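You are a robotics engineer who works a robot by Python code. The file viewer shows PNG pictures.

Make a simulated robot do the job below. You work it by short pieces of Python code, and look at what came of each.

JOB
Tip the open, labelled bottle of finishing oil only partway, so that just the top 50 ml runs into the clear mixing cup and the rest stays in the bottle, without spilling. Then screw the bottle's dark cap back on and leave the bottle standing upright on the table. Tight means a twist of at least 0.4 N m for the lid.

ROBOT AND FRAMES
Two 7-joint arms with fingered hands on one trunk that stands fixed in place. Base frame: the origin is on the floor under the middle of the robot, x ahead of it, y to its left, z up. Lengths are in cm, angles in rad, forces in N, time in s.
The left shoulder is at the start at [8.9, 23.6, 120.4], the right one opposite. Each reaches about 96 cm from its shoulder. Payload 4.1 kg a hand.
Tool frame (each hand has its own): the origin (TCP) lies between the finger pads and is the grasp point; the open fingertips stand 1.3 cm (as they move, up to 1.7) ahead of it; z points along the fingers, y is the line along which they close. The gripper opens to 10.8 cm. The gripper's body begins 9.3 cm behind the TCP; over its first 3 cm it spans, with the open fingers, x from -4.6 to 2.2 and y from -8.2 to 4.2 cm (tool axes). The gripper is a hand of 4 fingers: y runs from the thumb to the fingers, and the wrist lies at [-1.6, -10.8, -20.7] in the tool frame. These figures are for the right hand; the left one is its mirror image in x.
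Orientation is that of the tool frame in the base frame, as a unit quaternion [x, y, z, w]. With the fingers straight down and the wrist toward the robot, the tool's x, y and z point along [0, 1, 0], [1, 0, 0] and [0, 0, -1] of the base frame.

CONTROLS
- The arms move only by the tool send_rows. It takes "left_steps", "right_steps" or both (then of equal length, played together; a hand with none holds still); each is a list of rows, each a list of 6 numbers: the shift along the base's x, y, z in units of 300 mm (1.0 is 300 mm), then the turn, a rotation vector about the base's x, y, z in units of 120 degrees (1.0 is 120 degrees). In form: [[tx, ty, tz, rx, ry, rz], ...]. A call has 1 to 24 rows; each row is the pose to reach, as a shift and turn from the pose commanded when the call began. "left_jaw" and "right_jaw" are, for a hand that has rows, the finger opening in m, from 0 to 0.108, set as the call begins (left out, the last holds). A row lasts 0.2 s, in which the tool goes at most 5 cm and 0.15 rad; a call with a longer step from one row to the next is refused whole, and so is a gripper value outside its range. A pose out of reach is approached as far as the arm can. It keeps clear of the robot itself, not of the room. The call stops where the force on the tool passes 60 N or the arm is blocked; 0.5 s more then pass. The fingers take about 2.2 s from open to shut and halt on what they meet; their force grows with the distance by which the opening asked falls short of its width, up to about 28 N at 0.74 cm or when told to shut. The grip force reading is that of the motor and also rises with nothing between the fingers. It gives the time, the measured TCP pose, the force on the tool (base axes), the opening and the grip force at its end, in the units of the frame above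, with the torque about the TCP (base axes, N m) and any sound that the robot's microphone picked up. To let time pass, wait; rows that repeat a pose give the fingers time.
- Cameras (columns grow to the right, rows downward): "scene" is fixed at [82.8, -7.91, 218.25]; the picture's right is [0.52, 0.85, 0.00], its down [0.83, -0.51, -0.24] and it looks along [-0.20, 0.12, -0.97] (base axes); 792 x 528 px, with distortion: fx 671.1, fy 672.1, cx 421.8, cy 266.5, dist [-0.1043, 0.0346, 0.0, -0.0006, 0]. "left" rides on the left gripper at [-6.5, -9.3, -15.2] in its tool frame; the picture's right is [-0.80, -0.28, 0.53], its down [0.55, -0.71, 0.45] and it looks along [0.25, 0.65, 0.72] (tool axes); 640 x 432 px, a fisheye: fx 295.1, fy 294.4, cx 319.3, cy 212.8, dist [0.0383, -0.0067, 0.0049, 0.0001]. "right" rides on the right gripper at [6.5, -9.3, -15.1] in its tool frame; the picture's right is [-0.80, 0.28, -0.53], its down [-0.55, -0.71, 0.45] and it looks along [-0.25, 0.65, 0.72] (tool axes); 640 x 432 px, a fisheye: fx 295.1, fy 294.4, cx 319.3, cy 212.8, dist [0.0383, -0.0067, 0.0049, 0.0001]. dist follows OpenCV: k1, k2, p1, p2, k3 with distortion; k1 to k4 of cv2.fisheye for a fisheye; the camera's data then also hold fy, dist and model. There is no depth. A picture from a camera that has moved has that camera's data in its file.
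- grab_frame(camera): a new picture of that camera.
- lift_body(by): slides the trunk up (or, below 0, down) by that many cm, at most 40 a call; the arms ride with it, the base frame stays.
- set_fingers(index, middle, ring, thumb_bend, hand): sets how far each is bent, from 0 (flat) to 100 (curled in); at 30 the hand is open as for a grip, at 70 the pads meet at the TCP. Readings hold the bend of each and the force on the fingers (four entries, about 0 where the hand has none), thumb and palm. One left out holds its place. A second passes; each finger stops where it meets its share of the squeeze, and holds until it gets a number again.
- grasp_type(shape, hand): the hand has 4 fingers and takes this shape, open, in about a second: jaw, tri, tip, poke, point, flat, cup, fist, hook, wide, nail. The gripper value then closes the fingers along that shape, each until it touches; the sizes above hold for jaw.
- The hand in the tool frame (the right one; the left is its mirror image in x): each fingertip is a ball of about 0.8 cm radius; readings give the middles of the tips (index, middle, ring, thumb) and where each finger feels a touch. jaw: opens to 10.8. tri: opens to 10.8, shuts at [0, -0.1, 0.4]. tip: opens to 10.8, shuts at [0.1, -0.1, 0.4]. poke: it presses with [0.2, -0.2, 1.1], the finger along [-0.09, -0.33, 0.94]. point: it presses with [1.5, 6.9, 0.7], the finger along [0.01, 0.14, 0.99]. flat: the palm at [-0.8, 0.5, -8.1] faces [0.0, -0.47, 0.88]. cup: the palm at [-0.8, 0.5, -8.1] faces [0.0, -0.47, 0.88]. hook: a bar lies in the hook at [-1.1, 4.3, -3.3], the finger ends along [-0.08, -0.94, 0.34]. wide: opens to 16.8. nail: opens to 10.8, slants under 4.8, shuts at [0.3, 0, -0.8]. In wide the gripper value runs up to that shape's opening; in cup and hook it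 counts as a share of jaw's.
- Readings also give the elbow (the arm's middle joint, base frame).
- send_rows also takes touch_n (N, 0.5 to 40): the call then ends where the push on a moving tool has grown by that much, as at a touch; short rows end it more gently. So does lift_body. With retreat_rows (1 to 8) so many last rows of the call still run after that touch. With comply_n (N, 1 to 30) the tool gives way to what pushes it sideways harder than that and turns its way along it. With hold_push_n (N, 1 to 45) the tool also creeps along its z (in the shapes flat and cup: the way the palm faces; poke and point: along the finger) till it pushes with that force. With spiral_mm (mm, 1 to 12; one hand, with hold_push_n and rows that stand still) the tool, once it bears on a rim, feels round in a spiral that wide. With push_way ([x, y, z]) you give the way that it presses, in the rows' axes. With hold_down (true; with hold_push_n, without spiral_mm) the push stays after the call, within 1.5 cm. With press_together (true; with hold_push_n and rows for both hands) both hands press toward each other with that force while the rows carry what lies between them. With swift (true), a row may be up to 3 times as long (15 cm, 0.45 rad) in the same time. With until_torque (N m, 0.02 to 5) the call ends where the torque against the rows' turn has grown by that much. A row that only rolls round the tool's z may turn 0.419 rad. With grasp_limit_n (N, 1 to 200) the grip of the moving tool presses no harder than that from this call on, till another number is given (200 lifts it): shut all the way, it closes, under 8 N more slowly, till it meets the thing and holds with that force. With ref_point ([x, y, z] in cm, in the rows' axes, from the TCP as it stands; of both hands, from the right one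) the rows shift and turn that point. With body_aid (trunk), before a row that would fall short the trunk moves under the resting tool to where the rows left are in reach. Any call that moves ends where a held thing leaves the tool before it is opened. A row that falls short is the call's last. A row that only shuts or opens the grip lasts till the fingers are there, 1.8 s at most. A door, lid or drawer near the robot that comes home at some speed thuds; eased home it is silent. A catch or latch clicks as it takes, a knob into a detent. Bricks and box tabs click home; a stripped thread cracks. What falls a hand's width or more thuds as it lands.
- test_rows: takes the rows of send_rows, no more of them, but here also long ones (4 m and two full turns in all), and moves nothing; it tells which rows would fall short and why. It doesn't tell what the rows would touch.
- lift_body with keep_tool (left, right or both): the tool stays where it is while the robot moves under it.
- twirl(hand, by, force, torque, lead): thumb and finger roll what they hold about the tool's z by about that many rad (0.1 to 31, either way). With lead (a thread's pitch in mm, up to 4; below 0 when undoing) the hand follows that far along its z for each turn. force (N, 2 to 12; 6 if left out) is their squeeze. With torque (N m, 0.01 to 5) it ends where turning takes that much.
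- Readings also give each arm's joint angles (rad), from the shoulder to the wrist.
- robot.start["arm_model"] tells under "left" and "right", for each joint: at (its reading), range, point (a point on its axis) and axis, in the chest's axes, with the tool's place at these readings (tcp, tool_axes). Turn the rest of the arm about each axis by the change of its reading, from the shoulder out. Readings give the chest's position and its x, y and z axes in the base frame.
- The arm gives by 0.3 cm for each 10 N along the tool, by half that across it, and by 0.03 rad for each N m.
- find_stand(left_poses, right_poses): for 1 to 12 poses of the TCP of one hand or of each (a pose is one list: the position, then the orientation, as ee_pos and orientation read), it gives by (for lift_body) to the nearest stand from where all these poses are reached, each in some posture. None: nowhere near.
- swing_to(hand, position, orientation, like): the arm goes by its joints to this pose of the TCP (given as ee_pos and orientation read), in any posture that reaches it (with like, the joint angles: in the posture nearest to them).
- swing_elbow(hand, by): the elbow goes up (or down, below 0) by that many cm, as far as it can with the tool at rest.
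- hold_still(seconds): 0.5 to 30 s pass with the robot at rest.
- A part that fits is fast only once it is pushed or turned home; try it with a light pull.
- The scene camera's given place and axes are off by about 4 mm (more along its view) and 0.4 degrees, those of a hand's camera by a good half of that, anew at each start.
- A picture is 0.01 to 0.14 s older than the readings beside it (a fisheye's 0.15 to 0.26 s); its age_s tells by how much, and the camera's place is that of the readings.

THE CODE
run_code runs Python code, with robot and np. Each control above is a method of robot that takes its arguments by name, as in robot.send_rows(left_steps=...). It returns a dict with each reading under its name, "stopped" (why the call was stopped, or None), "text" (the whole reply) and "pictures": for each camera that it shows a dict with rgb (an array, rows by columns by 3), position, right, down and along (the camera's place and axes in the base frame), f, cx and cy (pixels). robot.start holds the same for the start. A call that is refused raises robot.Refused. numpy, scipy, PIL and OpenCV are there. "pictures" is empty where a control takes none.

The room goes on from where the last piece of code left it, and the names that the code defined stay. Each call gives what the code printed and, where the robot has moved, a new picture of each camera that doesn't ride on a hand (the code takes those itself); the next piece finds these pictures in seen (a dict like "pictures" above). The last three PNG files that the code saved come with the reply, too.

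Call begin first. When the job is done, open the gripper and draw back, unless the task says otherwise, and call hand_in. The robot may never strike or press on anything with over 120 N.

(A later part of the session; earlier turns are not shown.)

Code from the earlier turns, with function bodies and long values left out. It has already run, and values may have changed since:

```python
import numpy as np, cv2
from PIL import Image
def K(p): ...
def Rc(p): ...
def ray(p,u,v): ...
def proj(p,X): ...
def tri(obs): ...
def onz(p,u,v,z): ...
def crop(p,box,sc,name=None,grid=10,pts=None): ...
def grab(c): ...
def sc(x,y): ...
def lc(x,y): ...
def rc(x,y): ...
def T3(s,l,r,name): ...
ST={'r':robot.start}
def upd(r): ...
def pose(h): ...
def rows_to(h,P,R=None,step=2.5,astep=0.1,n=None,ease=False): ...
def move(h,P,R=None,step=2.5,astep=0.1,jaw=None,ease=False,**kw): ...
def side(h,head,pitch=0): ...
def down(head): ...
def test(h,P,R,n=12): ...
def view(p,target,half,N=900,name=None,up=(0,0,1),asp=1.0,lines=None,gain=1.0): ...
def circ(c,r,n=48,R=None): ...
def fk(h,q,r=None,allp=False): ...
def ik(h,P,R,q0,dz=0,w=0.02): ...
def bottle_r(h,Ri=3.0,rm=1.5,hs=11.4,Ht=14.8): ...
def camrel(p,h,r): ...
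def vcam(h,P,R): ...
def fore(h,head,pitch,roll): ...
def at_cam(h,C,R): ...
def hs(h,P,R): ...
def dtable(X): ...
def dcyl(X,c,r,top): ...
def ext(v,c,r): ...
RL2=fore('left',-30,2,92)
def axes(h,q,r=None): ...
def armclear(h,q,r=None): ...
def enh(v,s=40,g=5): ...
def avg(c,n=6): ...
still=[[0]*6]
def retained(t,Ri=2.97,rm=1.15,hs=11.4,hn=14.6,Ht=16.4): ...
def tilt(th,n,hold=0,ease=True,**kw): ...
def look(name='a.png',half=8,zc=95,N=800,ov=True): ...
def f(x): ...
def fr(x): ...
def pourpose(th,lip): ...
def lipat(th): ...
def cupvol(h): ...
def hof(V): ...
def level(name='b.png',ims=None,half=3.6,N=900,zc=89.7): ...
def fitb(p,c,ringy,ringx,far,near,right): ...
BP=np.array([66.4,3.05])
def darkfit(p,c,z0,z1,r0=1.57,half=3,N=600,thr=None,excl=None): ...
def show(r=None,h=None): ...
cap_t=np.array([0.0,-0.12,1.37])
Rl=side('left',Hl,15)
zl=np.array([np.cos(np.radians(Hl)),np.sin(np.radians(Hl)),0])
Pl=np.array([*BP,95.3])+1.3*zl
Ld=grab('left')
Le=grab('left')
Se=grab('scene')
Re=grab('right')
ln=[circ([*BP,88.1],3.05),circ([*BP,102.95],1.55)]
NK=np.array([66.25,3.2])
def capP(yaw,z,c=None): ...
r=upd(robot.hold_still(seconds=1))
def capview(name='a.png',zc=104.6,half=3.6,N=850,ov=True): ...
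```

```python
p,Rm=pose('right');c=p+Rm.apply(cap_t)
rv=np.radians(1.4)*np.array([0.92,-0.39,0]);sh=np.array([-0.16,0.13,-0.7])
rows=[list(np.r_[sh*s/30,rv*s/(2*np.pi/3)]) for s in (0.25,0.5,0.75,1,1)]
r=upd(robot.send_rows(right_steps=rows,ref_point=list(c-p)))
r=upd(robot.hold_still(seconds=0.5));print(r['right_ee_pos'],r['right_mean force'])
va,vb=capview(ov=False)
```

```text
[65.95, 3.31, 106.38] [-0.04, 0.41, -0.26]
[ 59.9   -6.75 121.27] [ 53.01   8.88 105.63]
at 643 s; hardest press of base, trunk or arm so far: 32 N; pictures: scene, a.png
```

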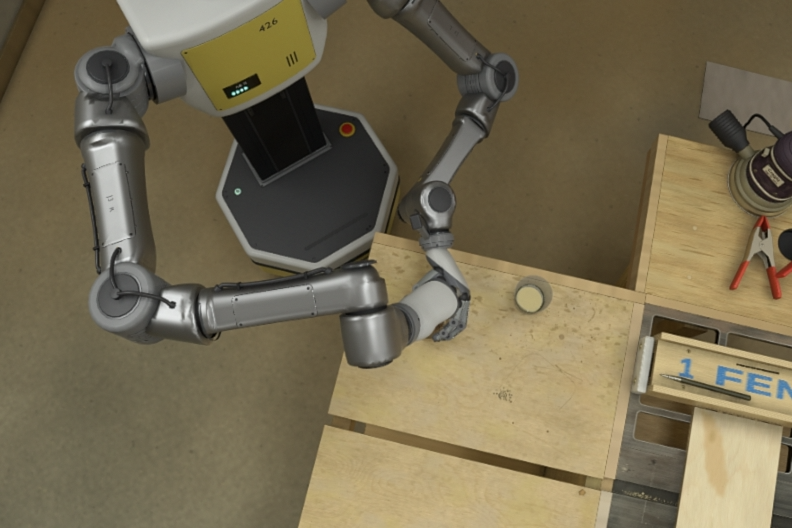

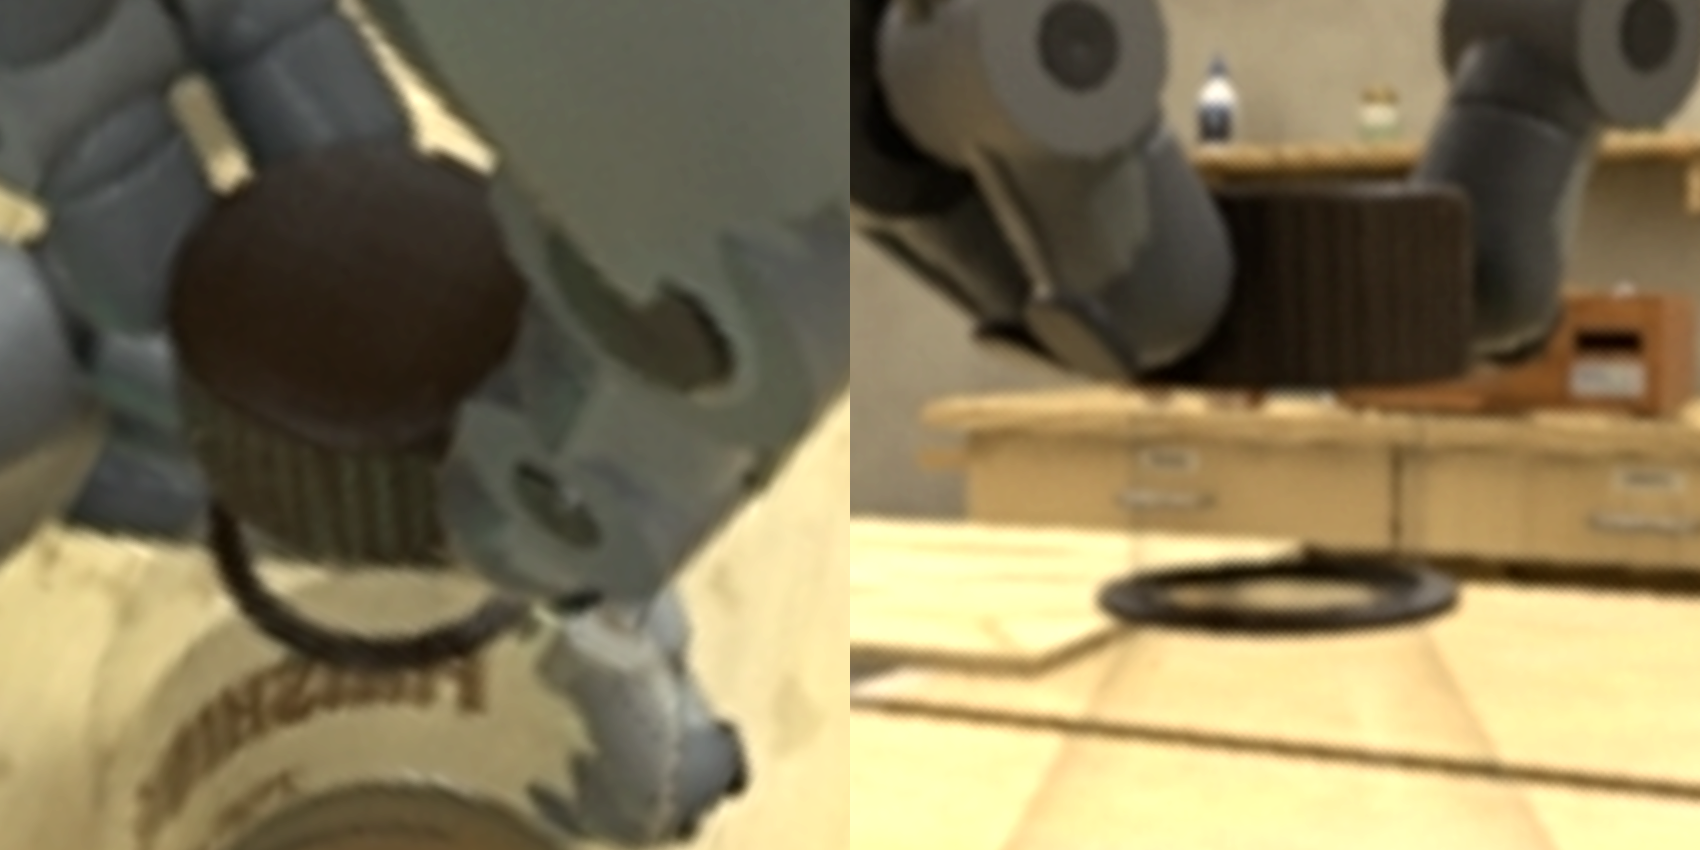

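```python
rows=[[0.03/30,0.06/30,-0.1*i/30,0,0,0] for i in range(1,21)]
r=upd(robot.send_rows(right_steps=rows,touch_n=3));print(r['stopped'],r['right_ee_pos'])
r=upd(robot.hold_still(seconds=1));show(r)
va,vb=capview(ov=False)
```

```text
stopped in row 15 (right hand): the force on the tool changed by as much as was asked; the commanded pose now lies on the row's line, as far along as the tool got [66.09, 3.53, 105.34]
t 647.4 stopped None
left {'ee_pos': [67.14, 1.94, 95.27], 'orientation': [0.41, 0.682, -0.313, 0.519], 'wrist_force': [0.0, 0.4, -1.2], 'mean force': [0.18, -0.08, -0.03], 'ft_torque': [-0.04, 0.0, -0.02], 'opening': 4.25, 'gripper_force': 22.0, 'shape': 'jaw', 'bend': [58.0, 56.0, 53.0, 54.0], 'finger forces': [12.6, 6.9, 3.5, 0.0, 21.1, 0.1], 'fingertips': [[-0.89, 2.41, 0.33], [0.88, 2.69, 0.41], [2.76, 3.24, 0.01], [0.28, -3.6, 0.3]], 'touch': [[-0.83, 2.02, 0.23], [0.98, 2.16, 0.2], [2.72, 2.68, -0.16], [0.41, -3.3, -0.63]], 'joint angles': [0.51, 0.581, -0.901, 1.902, -0.342, -0.744, 2.539], 'elbow': [27.82, 41.12, 91.69]}
right {'ee_pos': [66.08, 3.53, 105.34], 'orientation': [-0.044, 0.999, 0.01, 0.008], 'wrist_force': [-0.7, -1.1, 0.4], 'mean force': [-0.45, -0.62, 0.3], 'ft_torque': [-0.01, 0.02, -0.03], 'opening': 2.22, 'gripper_force': 12.3, 'shape': 'tri', 'bend': [63.0, 64.0, 100.0, 59.0], 'finger forces': [6.8, 7.3, 0.0, 0.0, 13.3, 0.0], 'fingertips': [[0.94, 1.64, 0.42], [-0.99, 1.6, 0.36], [-2.76, -0.4, -7.07], [-0.13, -2.27, 0.29]], 'touch': [[0.56, 1.24, 0.43], [-0.75, 1.1, 0.39], None, [-0.06, -1.78, 0.16]], 'joint angles': [1.543, 0.677, -1.197, 1.518, 1.977, -1.072, -0.581], 'elbow': [46.03, -34.1, 124.95]}
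extra {'hardest press of base, trunk or arm so far': '32 N'}
[ 60.01  -6.69 120.04] [ 53.02   8.9  105.64]
at 647 s; hardest press of base, trunk or arm so far: 32 N; pictures: scene, a.png
```

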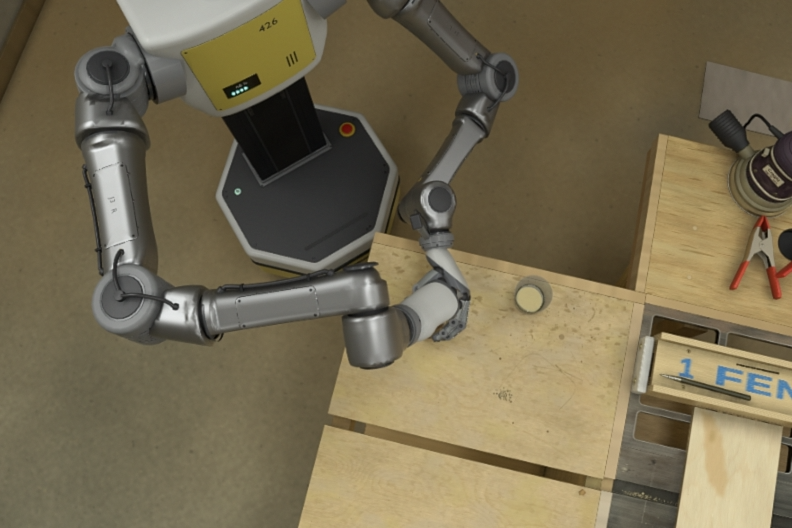

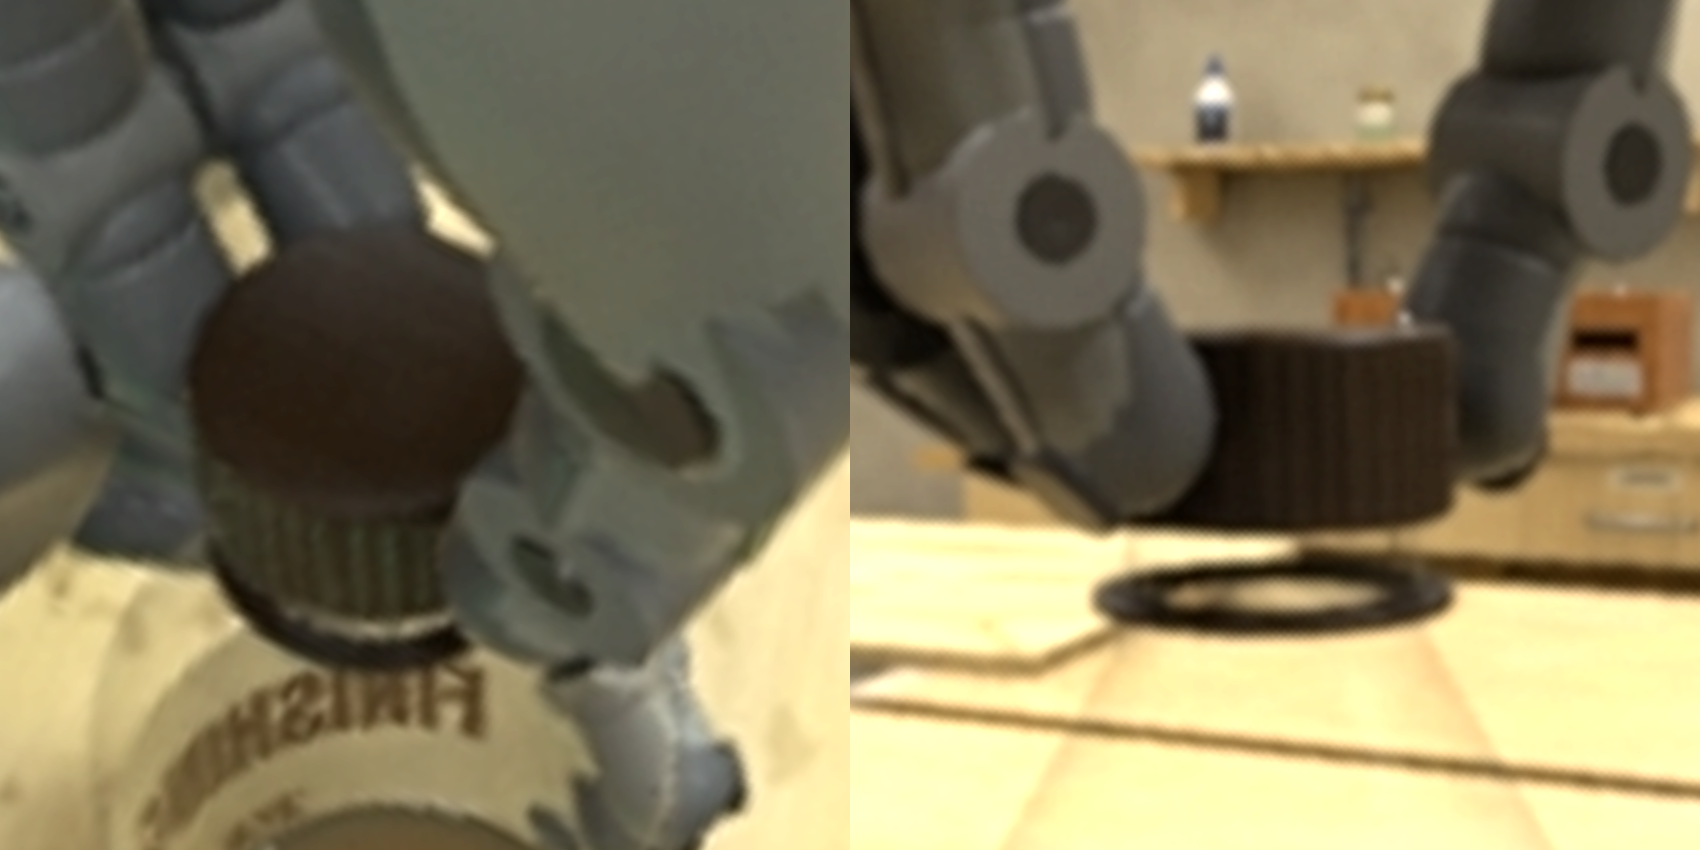

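```python
def turn(ang,n,push=3,tq=0.3,hold=0):
    p,Rm=pose('right');o=Rm.apply(cap_t)
    rows=[[0,0,0,0,0,-ang*i/n/(2*np.pi/3)] for i in range(1,n+1)];rows+=[rows[-1]]*hold
    kw={}
    if push: kw['hold_push_n']=push
    r=upd(robot.send_rows(right_steps=rows,ref_point=list(o),until_torque=tq,**kw))
    p2,R2_=pose('right');y=R2_.apply([0,1,0])
    print('stop',r['stopped'],'\nyaw',np.degrees(np.arctan2(y[1],y[0])).round(1),'turned',np.degrees((R2_*Rm.inv()).as_rotvec()[2]).round(1),'pos',p2,'F',r['right_wrist_force'],'T',r['right_ft_torque'],'leftT',r['left_ft_torque'],'leftF',r['left_wrist_force'],'fing',r['right_finger forces'],{k:v for k,v in r.items() if 'sound' in k or 'hear' in k})
    return r
r=turn(0.9,9)
va,vb=capview('b.png',ov=False,N=600)
r=turn(0.95,9)
va,vb=capview(ov=False,N=600)
print(r['text'][-700:])
```

```text
stop None 
yaw 43.1 turned -52.0 pos [ 66.06   3.53 105.28] F [-0.4, -0.8, 4.6] T [0.01, -0.03, 0.09] leftT [-0.03, 0.01, -0.01] leftF [0.2, 0.7, 0.4] fing [5.8, 6.7, 0.0, 0.0, 12.4, 0.1] {}
[ 54.36   1.83 119.96] [ 53.     8.92 105.63]
stop None 
yaw -11.0 turned -54.1 pos [ 66.2    3.36 105.19] F [-0.2, -1.0, 1.3] T [-0.02, -0.05, 0.04] leftT [-0.01, 0.02, 0.02] leftF [0.4, 0.0, -0.5] fing [6.4, 6.6, 0.1, 0.1, 12.3, 0.0] {}
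[ 57.98  11.91 119.85] [ 53.01   8.94 105.63]
t_gripper_force: 12.2
right_shape: tri
right_bend: [63.0, 63.0, 100.0, 60.0]
right_finger forces: [6.4, 6.6, 0.1, 0.1, 12.3, 0.0]
right_fingertips: [[0.91, 1.66, 0.41], [-0.99, 1.6, 0.36], [-2.76, -0.4, -7.07], [-0.17, -2.19, 0.31]]
right_touch: [[0.66, 1.28, 0.42], [-0.84, 1.11, 0.46], -, [-0.15, -1.73, 0.15]]
right_joint angles: [1.665, 0.576, -1.449, 1.852, 1.045, -1.567, 1.838]
right_elbow: [46.87, -29.66, 127.67]
right joints allow a turn about the tool's z of: [1.92, -3.142]
trunk travel left (down, up): [-70.1, 23.9]
chest position: [0.53, 0.12, 119.42]
chest axes: [[1.0, -0.0001, -0.0042], [0.0001, 1.0, -0.0008], [0.0042, 0.0008, 1.0]]
hardest press of base, trunk or arm so far: 32 N
at 652 s; hardest press of base, trunk or arm so far: 32 N; pictures: scene, b.png, a.png
```

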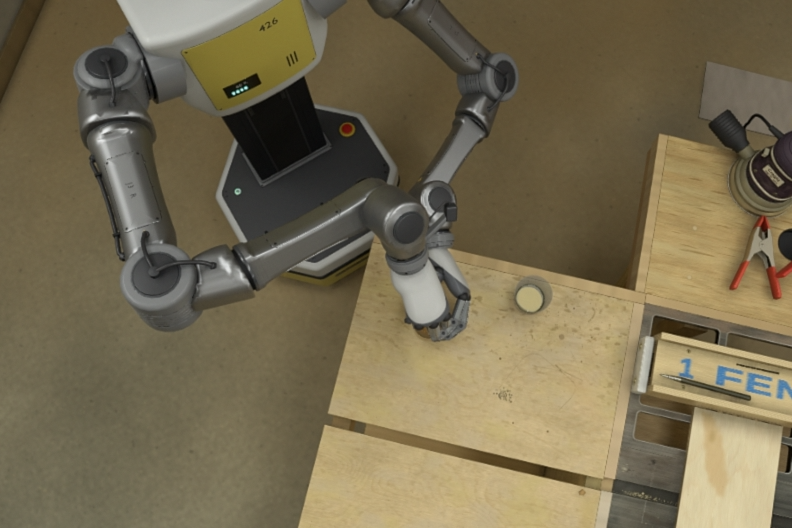

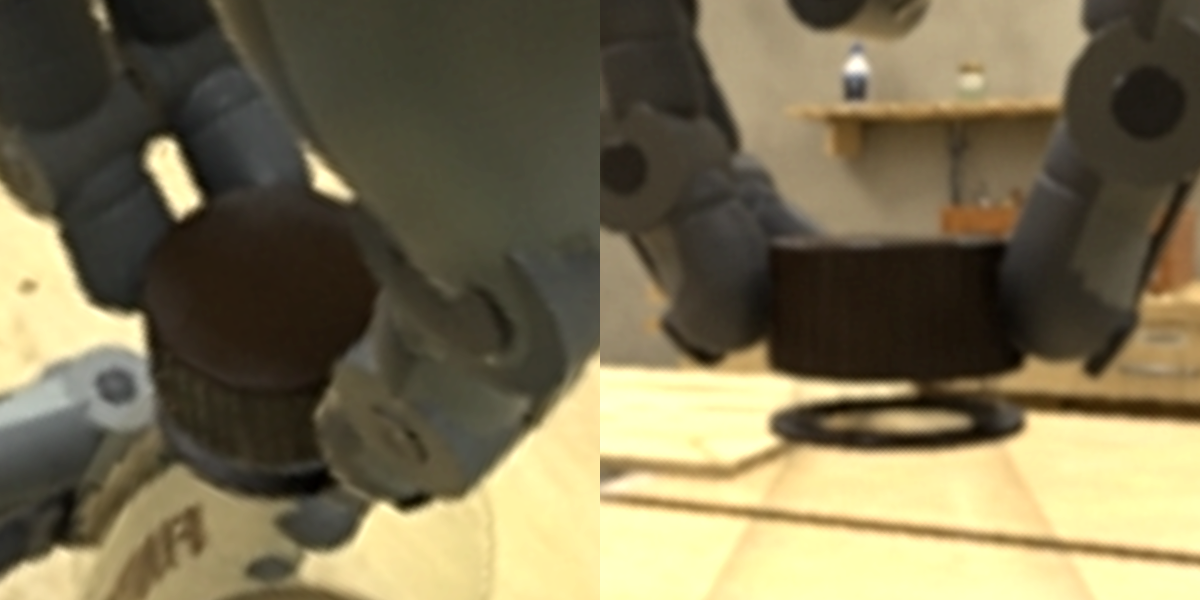

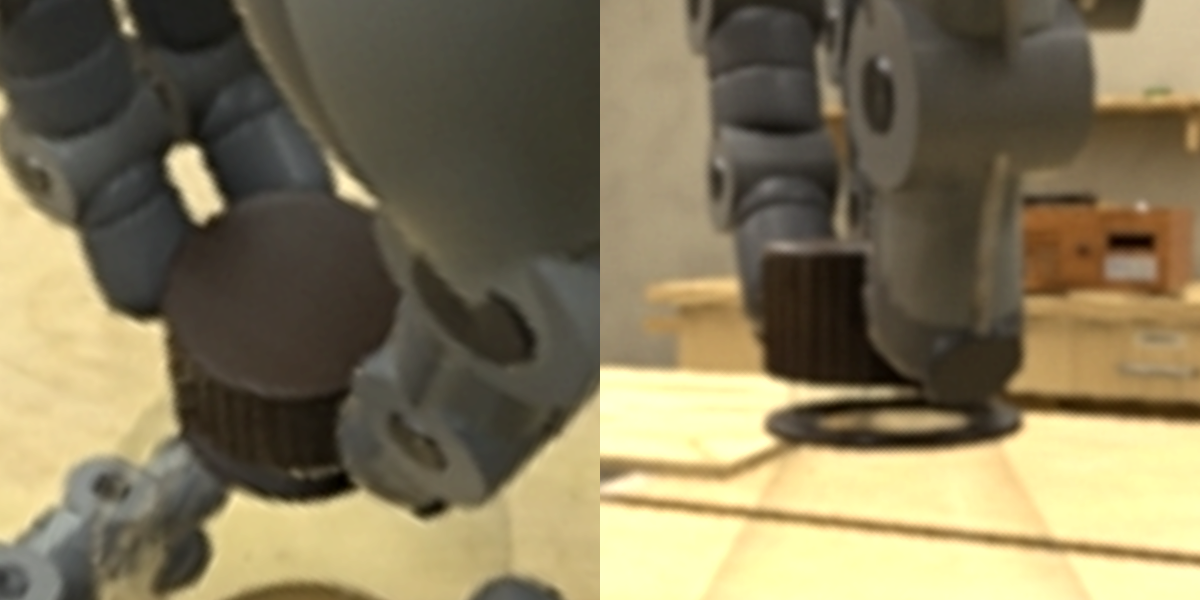

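```python
NK=np.array([66.1,3.41])
def rewind(z,yaw=98,grip=24):
    r=upd(robot.send_rows(right_steps=still*4,right_jaw=0.047))
    print('open',r['right_opening'],r['right_finger forces'])
    p,Rm=pose('right');y=Rm.apply([0,1,0]);y0=np.degrees(np.arctan2(y[1],y[0]))
    n=max(3,int(abs(yaw-y0)/7)+1);rows=[]
    for i in range(1,n+1):
        yy=y0+(yaw-y0)*i/n;P=capP(yy,z);R=down(yy)
        rows.append(list(np.r_[(P-p)/30,(R*Rm.inv()).as_rotvec()/(2*np.pi/3)]))
    r=upd(robot.send_rows(right_steps=rows));print('back',r['stopped'],r['right_ee_pos'],r['right_finger forces'])
    va,vb=capview('b.png',ov=False,N=600)
    r=upd(robot.send_rows(right_steps=still*6,right_jaw=0.0,grasp_limit_n=6))
    r=upd(robot.send_rows(right_steps=still*5,right_jaw=0.0,grasp_limit_n=grip))
    print('grip',r['right_gripper_force'],r['right_finger forces'],r.get('right_touch'),r['right_mean force'],r['right_ft_torque'])
    return r
r=rewind(105.25)
r=turn(1.85,22,push=2,tq=0.3)
va,vb=capview(ov=False,N=600)
```

```text
open 4.65 [0.0, 0.0, 0.1, 0.1, 0.1, 0.0]
back None [65.97, 3.4, 105.4] [0.0, 0.0, 0.0, 0.1, 0.0, 0.0]
[ 60.76  -6.69 120.45] [ 53.03   8.9  105.62]
grip 24.1 [13.3, 9.9, 0.0, 0.1, 23.0, 0.0] [[0.8, 1.16, 0.34], [-0.78, 1.32, 0.2], None, [-0.09, -1.66, 0.15]] [-0.08, 0.45, 0.02] [0.02, -0.01, -0.01]
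stop None 
yaw -8.2 turned -106.0 pos [ 66.12   3.27 105.09] F [0.4, 0.5, 2.3] T [0.02, -0.06, 0.02] leftT [0.05, -0.03, -0.01] leftF [0.5, -0.2, 0.2] fing [13.6, 11.6, 0.0, 0.0, 23.2, 0.0] {}
[ 57.75  11.11 120.07] [ 53.     8.89 105.61]
at 667 s; hardest press of base, trunk or arm so far: 32 N; pictures: scene, b.png, a.png
```

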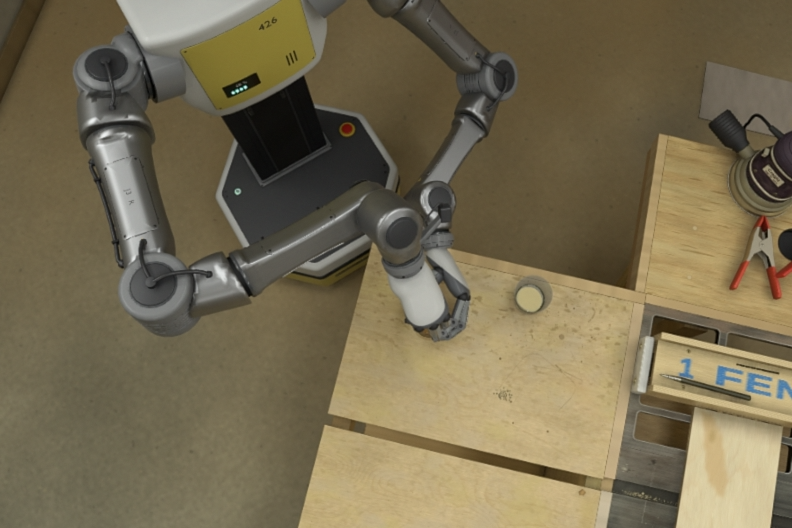

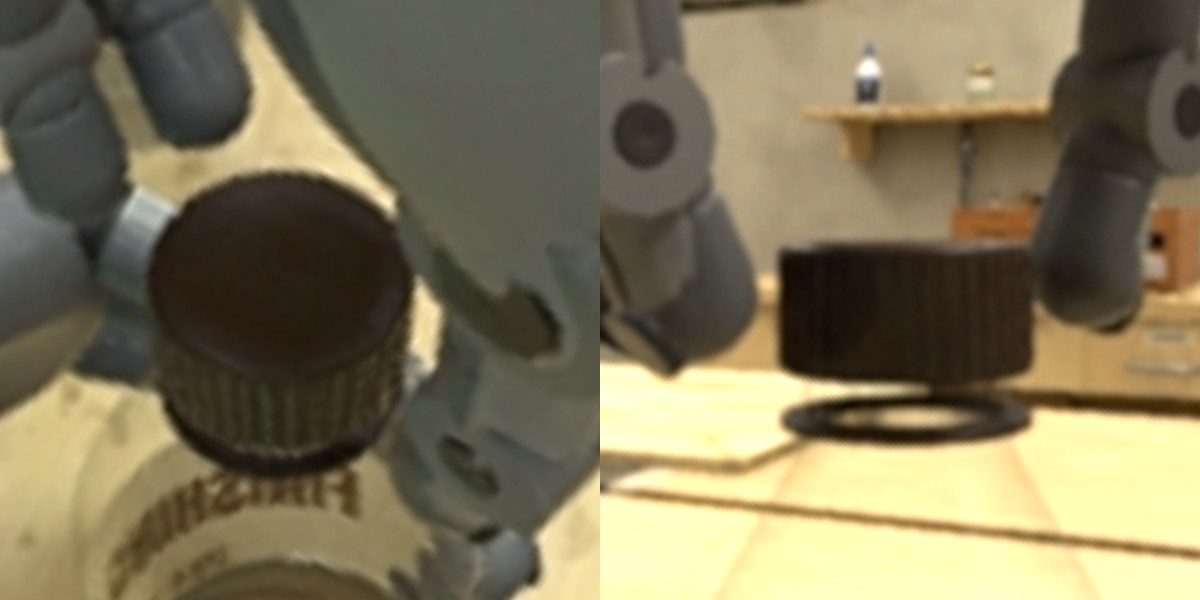

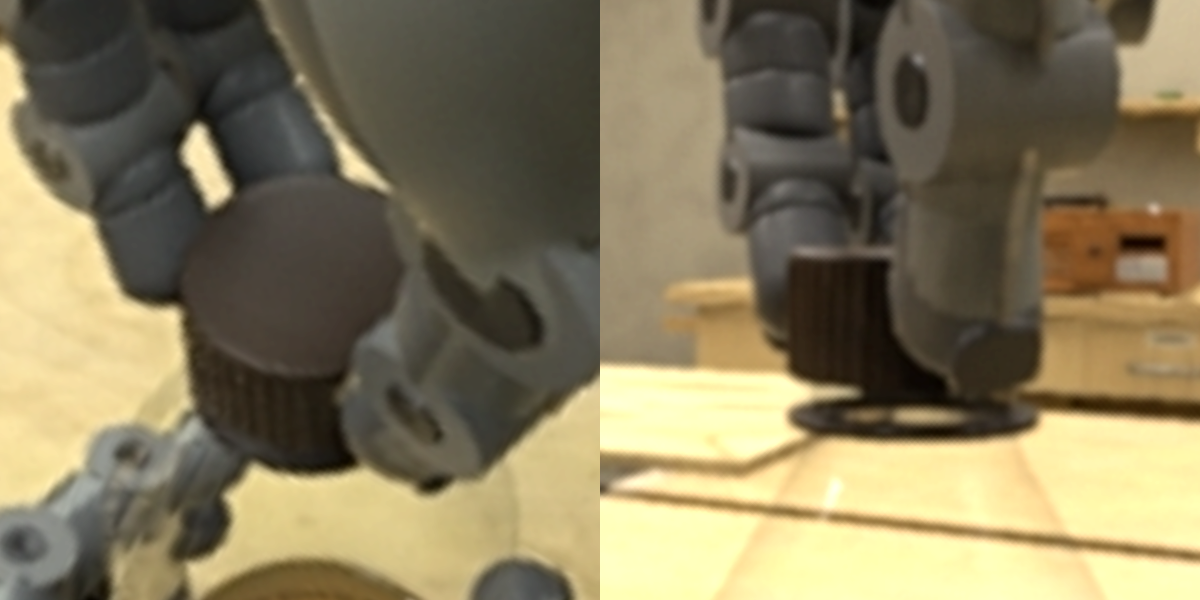

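```python
r=rewind(105.05)
r=turn(1.7,24,push=2,tq=0.25)
va,vb=capview(ov=False,N=600)
```

```text
open 4.6 [0.0, 0.1, 0.0, 0.1, 0.0, 0.1]
back None [66.25, 3.55, 105.13] [0.0, 0.0, 0.0, 0.0, 0.0, 0.0]
[ 61.01  -6.78 120.2 ] [ 53.03   8.89 105.6 ]
grip 24.3 [14.7, 10.2, 0.0, 0.0, 24.4, 0.0] [[0.86, 1.26, 0.49], [-0.68, 1.37, 0.19], None, [-0.1, -1.61, 0.32]] [-0.26, -0.26, -0.13] [0.0, 0.03, 0.0]
stop stopped in row 16 (right hand): the torque grew by the amount asked; the commanded pose is now the measured one 
yaw 37.5 turned -60.3 pos [ 66.16   3.61 104.98] F [-1.3, 0.2, 0.7] T [-0.01, -0.03, 0.13] leftT [-0.06, 0.07, -0.19] leftF [1.4, -0.2, -0.4] fing [15.5, 9.4, 0.1, 0.0, 23.8, 0.1] {}
[ 54.84   3.01 120.1 ] [ 53.12   9.23 105.67]
at 680 s; hardest press of base, trunk or arm so far: 32 N; pictures: scene, b.png, a.png
```

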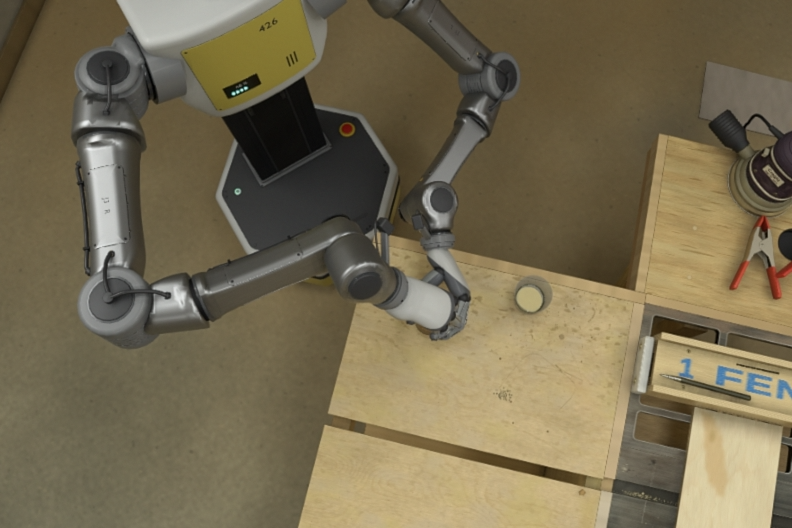

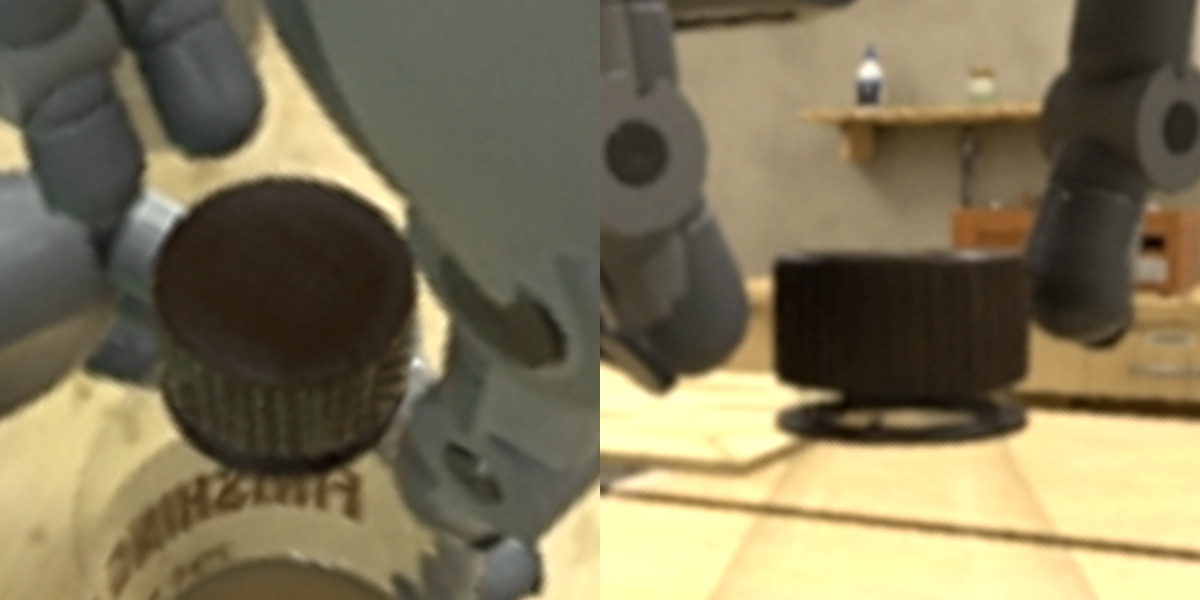

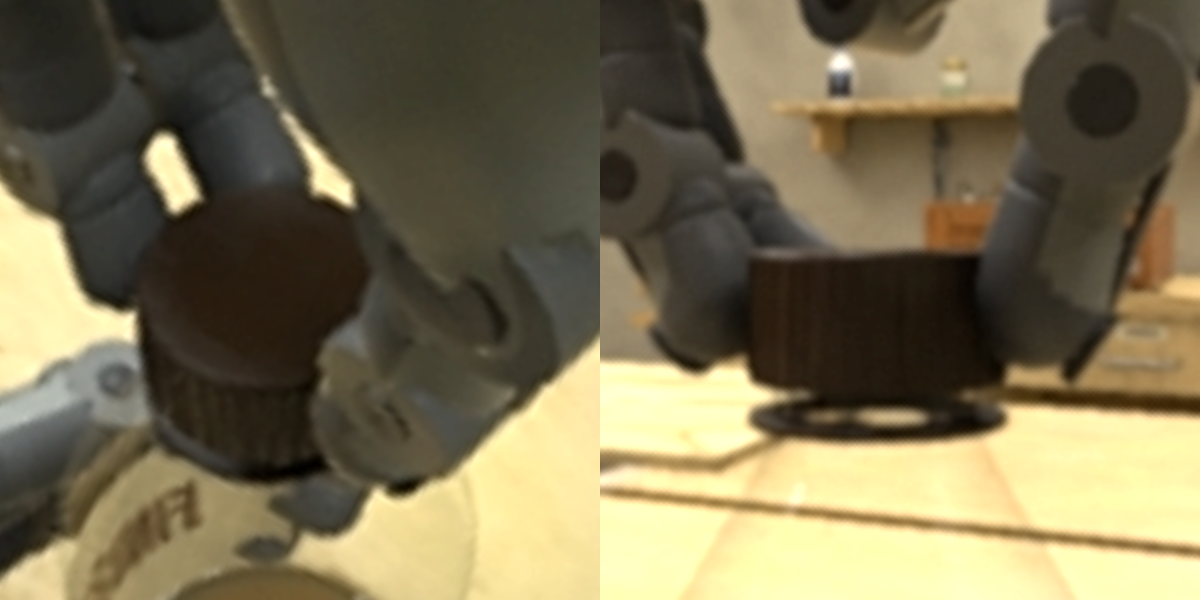

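```python
r=upd(robot.send_rows(left_steps=still*3,left_jaw=0.0,grasp_limit_n=28))
r=upd(robot.send_rows(right_steps=still*3,right_jaw=0.0,grasp_limit_n=28))
def tq():
    T=[];L=[]
    for i in range(3):
        r=upd(robot.hold_still(seconds=0.5));T.append(r['right_ft_torque'][2]);L.append(r['left_ft_torque'][2])
    return np.mean(T),np.mean(L)
print(tq(),r['right_gripper_force'],r['left_gripper_force'])
for i in range(12):
    p,Rm=pose('right');o=Rm.apply(cap_t)
    r=upd(robot.send_rows(right_steps=[[0,0,0,0,0,-0.02*k/(2*np.pi/3)] for k in (1,2)],ref_point=list(o)))
    t1=r['right_ft_torque'][2];txt=[l for l in r['text'].split('\n') if 'sound' in l or 'hear' in l or 'crack' in l]
    T,L=tq();r=ST['r'];y=pose('right')[1].apply([0,1,0]);zl_=pose('left')[1].apply([0,0,1])
    print(i,'yaw',np.degrees(np.arctan2(y[1],y[0])).round(1),'left yaw',np.degrees(np.arctan2(zl_[1],zl_[0])).round(1),'T',t1,round(T,3),round(L,3),r['right_mean force'],r['right_finger forces'],txt)
    if T>0.52 or txt: break
va,vb=capview(ov=False,N=600)
```

```text
(np.float64(0.21), np.float64(-0.23)) 28.1 27.9
0 yaw 35.0 left yaw -63.0 T 0.25 0.21 -0.253 [-0.14, -0.22, -0.16] [17.4, 10.4, 0.0, 0.0, 26.8, 0.0] []
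1 yaw 32.9 left yaw -63.0 T 0.39 0.22 -0.207 [-0.24, 0.38, 0.29] [18.7, 10.7, 0.0, 0.0, 27.1, 0.1] []
2 yaw 31.1 left yaw -63.4 T 0.44 0.37 -0.377 [-0.54, 0.52, 0.11] [21.1, 9.3, 0.0, 0.0, 27.8, 0.0] []
3 yaw 28.6 left yaw -63.4 T 0.44 0.45 -0.437 [-0.61, 0.46, 0.15] [21.9, 10.6, 0.0, 0.1, 28.2, 0.0] []
4 yaw 26.7 left yaw -63.5 T 0.46 0.487 -0.467 [-0.07, 0.79, 0.14] [22.2, 10.4, 0.1, 0.0, 28.1, 0.0] []
5 yaw 24.3 left yaw -63.7 T 0.52 0.507 -0.513 [-0.45, 0.34, 0.13] [22.3, 9.9, 0.1, 0.1, 28.3, 0.0] []
6 yaw 21.9 left yaw -63.7 T 0.54 0.53 -0.537 [0.02, 0.58, -0.14] [23.2, 9.8, 0.0, 0.1, 28.1, 0.1] []
[ 54.99   5.86 120.18] [ 53.24   9.22 105.58]
at 701 s; hardest press of base, trunk or arm so far: 32 N; pictures: scene, a.png
```

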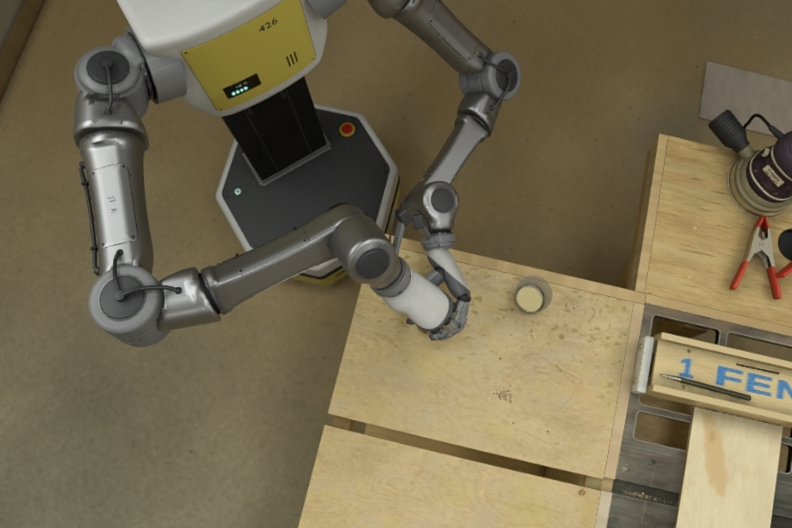

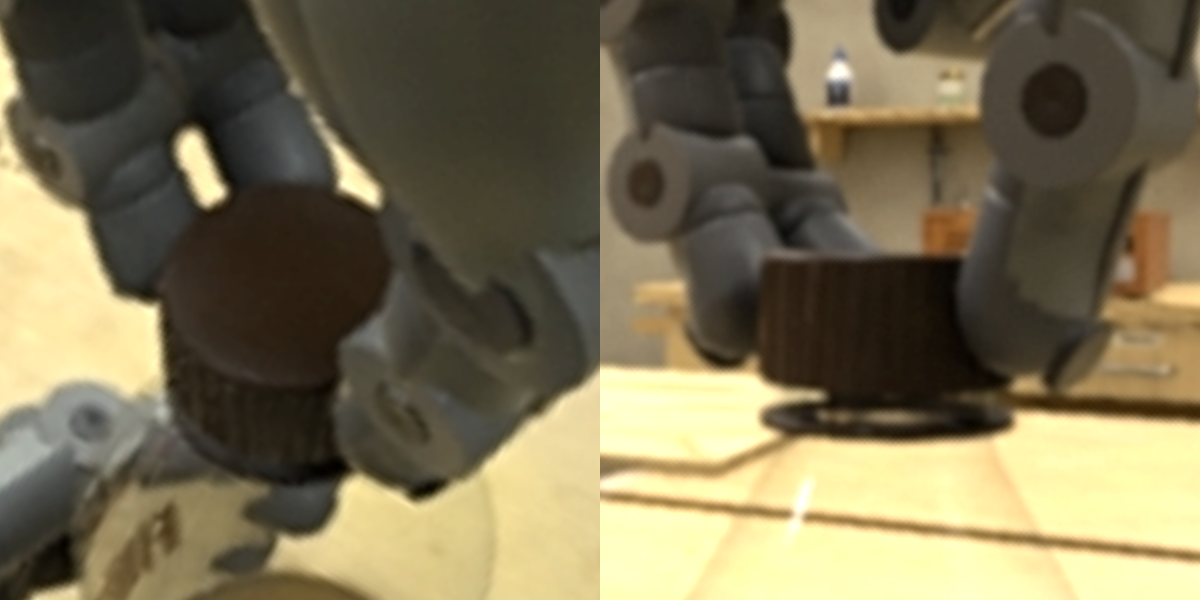

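```python
r=upd(robot.send_rows(right_steps=still*4,right_jaw=0.0,grasp_limit_n=6))
r=upd(robot.send_rows(right_steps=still*5,right_jaw=0.05));print(r['right_opening'],r['right_finger forces'],r['right_ft_torque'],r['left_ft_torque'])
r=upd(robot.send_rows(left_steps=still*4,left_jaw=0.0,grasp_limit_n=5))
r=upd(robot.send_rows(left_steps=still*5,left_jaw=0.065))
r=upd(robot.send_rows(left_steps=still*6,left_jaw=0.108));print(r['left_opening'],r['left_finger forces'])
r=upd(robot.hold_still(seconds=1))
va,vb=capview('b.png',ov=False,N=700)
r=move('left',Pl-9*zl+[0,0,1.5],Rl,step=1)
r=move('left',Pl-16*zl+[0,0,8],Rl,step=2)
r=upd(robot.hold_still(seconds=1))
print(armclear('left',r['left_joint angles']))
Lg=avg('left',2);v=view(Lg,[*NK,98],11,N=900,name='a.png')
```

```text
4.81 [0.0, 0.1, 0.0, 0.0, 0.1, 0.0] [-0.02, 0.04, 0.01] [0.0, 0.0, 0.01]
10.36 [0.0, 0.1, 0.0, 0.0, 0.1, 0.1]
[ 54.98   6.15 120.2 ] [ 53.08   9.05 105.64]
left at [62.75  9.86 96.69] err 0.12 ang 0.003 stop None F [0.0, 0.6, 0.3]
left at [ 59.63  16.1  103.39] err 0.17 ang 0.008 stop None F [-0.9, 0.0, -0.7]
20.9
at 721 s; hardest press of base, trunk or arm so far: 32 N; pictures: scene, b.png, a.png
```

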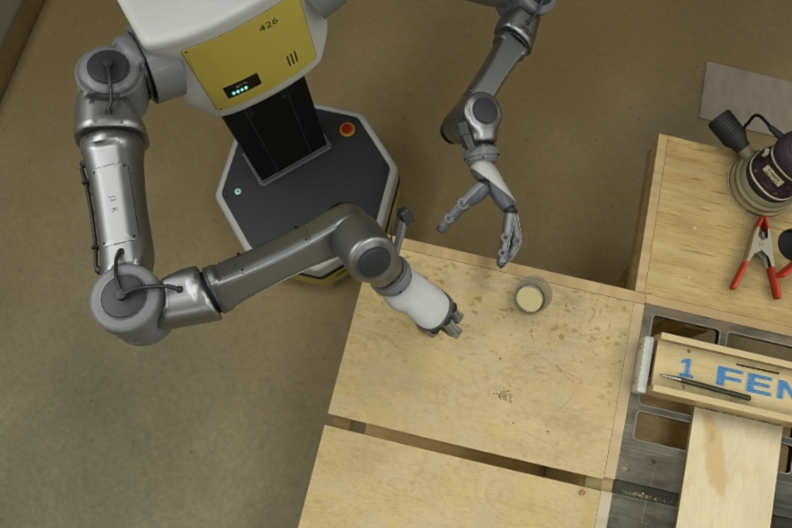

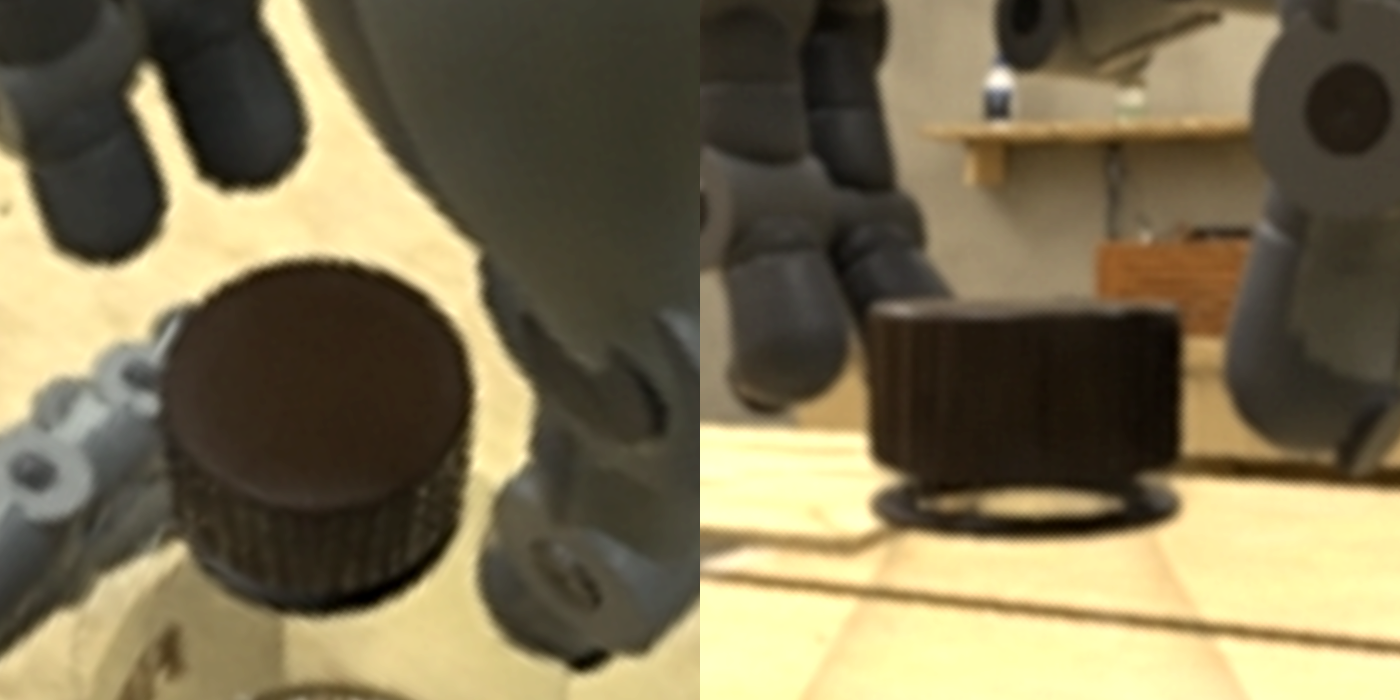

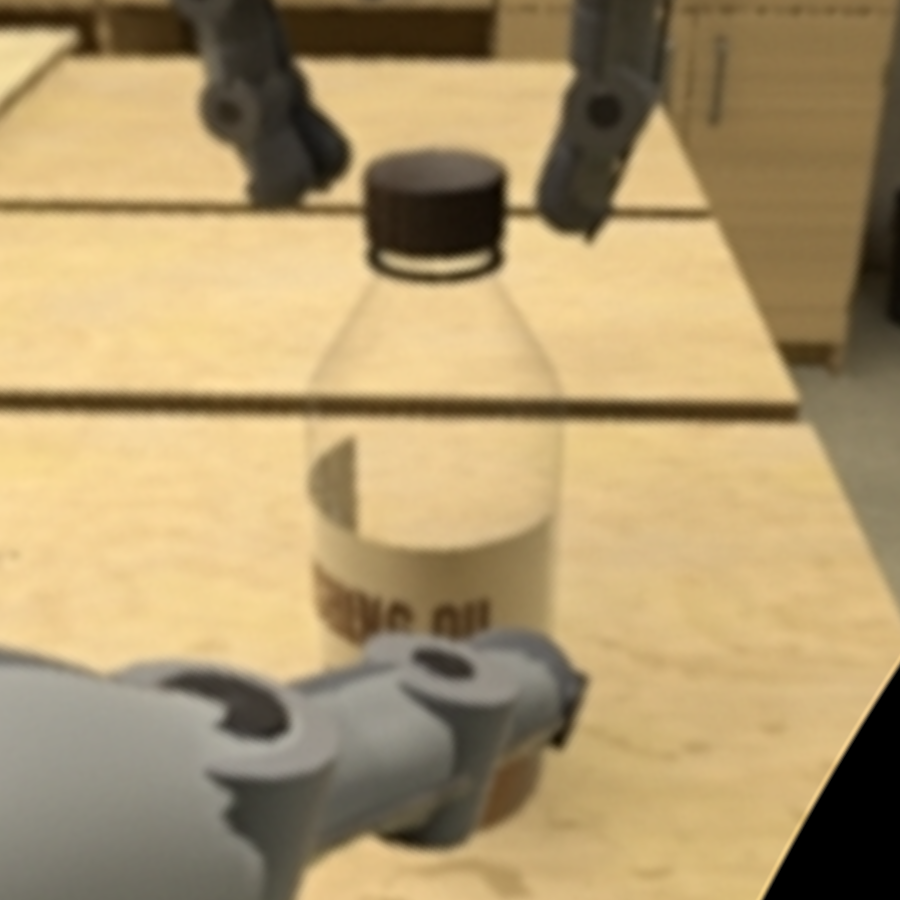

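```python
r=move('left',[52,28,112],Rl,step=2.5)
p,Rm=pose('right');print(p)
r=move('right',[p[0]+0.05,p[1]+0.05,104.85],Rm,step=0.3)
r=upd(robot.send_rows(right_steps=still*6,right_jaw=0.0,grasp_limit_n=5))
r=upd(robot.send_rows(right_steps=still*5,right_jaw=0.0,grasp_limit_n=16))
print(r['right_finger forces'],r['right_touch'],r['right_mean force'])
Ph,Rh=pose('right')
r=move('right',Ph+[0,0,1.5],Rh,step=0.3,ease=True)
r=upd(robot.hold_still(seconds=3));print(r['right_mean force'],r['right_finger forces'],r['right_touch'])
Lg=grab('left');v=view(Lg,[*NK,98],14,N=800,name='a.png')
test('right',[82.4,4.7,106.5],Rh)
```

```text
left at [ 51.98  28.1  112.09] err 0.14 ang 0.003 stop None F [-0.1, 0.3, 0.2]
[ 66.11   3.48 105.03]
right at [ 66.16   3.58 104.69] err 0.17 ang 0.0 stop None F [0.7, 0.1, 0.9]
[9.4, 5.8, 0.0, 0.1, 14.8, 0.0] [[0.89, 1.23, 0.55], [-0.49, 0.89, 0.38], None, [0.11, -1.5, 0.27]] [-0.05, -0.05, -0.09]
right at [ 66.28   3.66 106.23] err 0.15 ang 0.0 stop None F [-0.3, -0.2, -1.3]
[0.1, 0.0, -1.36] [10.2, 6.8, 0.0, 0.1, 14.4, 0.0] [[0.87, 1.32, 0.4], [-0.53, 0.76, 0.5], None, [-0.06, -1.57, 0.32]]
every row is in reach
right fingertips at the last pose, as now bent (base frame): [[83.8, 6.1, 106.1], [83.9, 4.2, 106.1], [83.0, 1.9, 113.7], [80.4, 3.7, 106.3]]
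at 732 s; hardest press of base, trunk or arm so far: 32 N; pictures: scene, a.png
```

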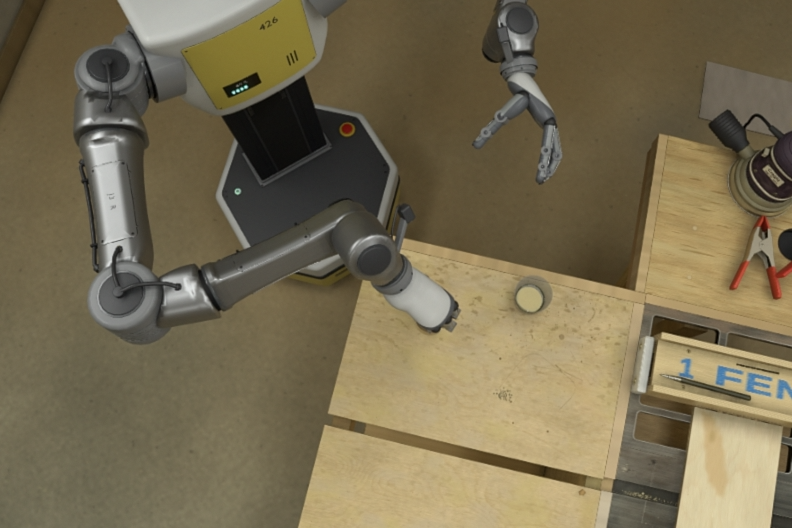

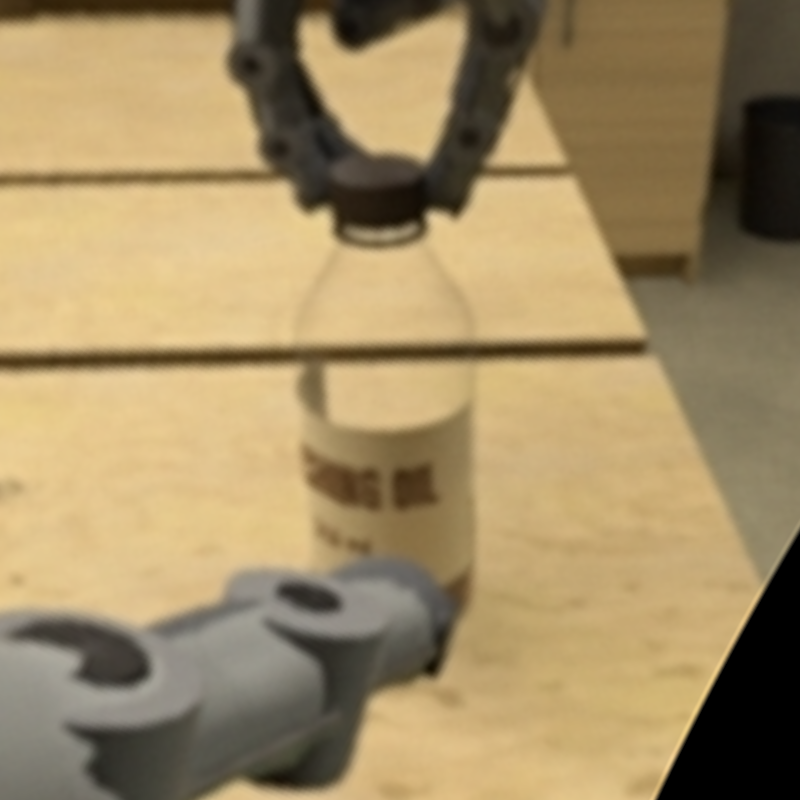

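```python
r=move('right',[82.4,4.7,106.5],Rh,step=1.15,ease=True)
r=upd(robot.hold_still(seconds=2));print(r['right_mean force'],r['right_finger forces'])
rows=[[0,0,-0.12*i/30,0,0,0] for i in range(1,23)]
r=upd(robot.send_rows(right_steps=rows,touch_n=2.5));print(r['stopped'],r['right_ee_pos'])
r=upd(robot.hold_still(seconds=1.5));print(r['right_mean force'],r['right_ee_pos'])
Lg=grab('left');v=view(Lg,[82.4,4.7,97],14,N=800,name='a.png')
```

```text
right at [ 82.37   4.58 106.63] err 0.18 ang 0.0 stop None F [0.4, -0.3, -1.9]
[-0.08, -0.12, -1.54] [10.3, 3.6, 0.1, 0.0, 13.9, 0.1]
stopped in row 18 (right hand): the force on the tool changed by as much as was asked; the commanded pose now lies on the row's line, as far along as the tool got [82.36, 4.54, 104.81]
[-0.04, -0.2, 0.48] [82.41, 4.65, 104.69]
at 746 s; hardest press of base, trunk or arm so far: 32 N; pictures: scene, a.png
```

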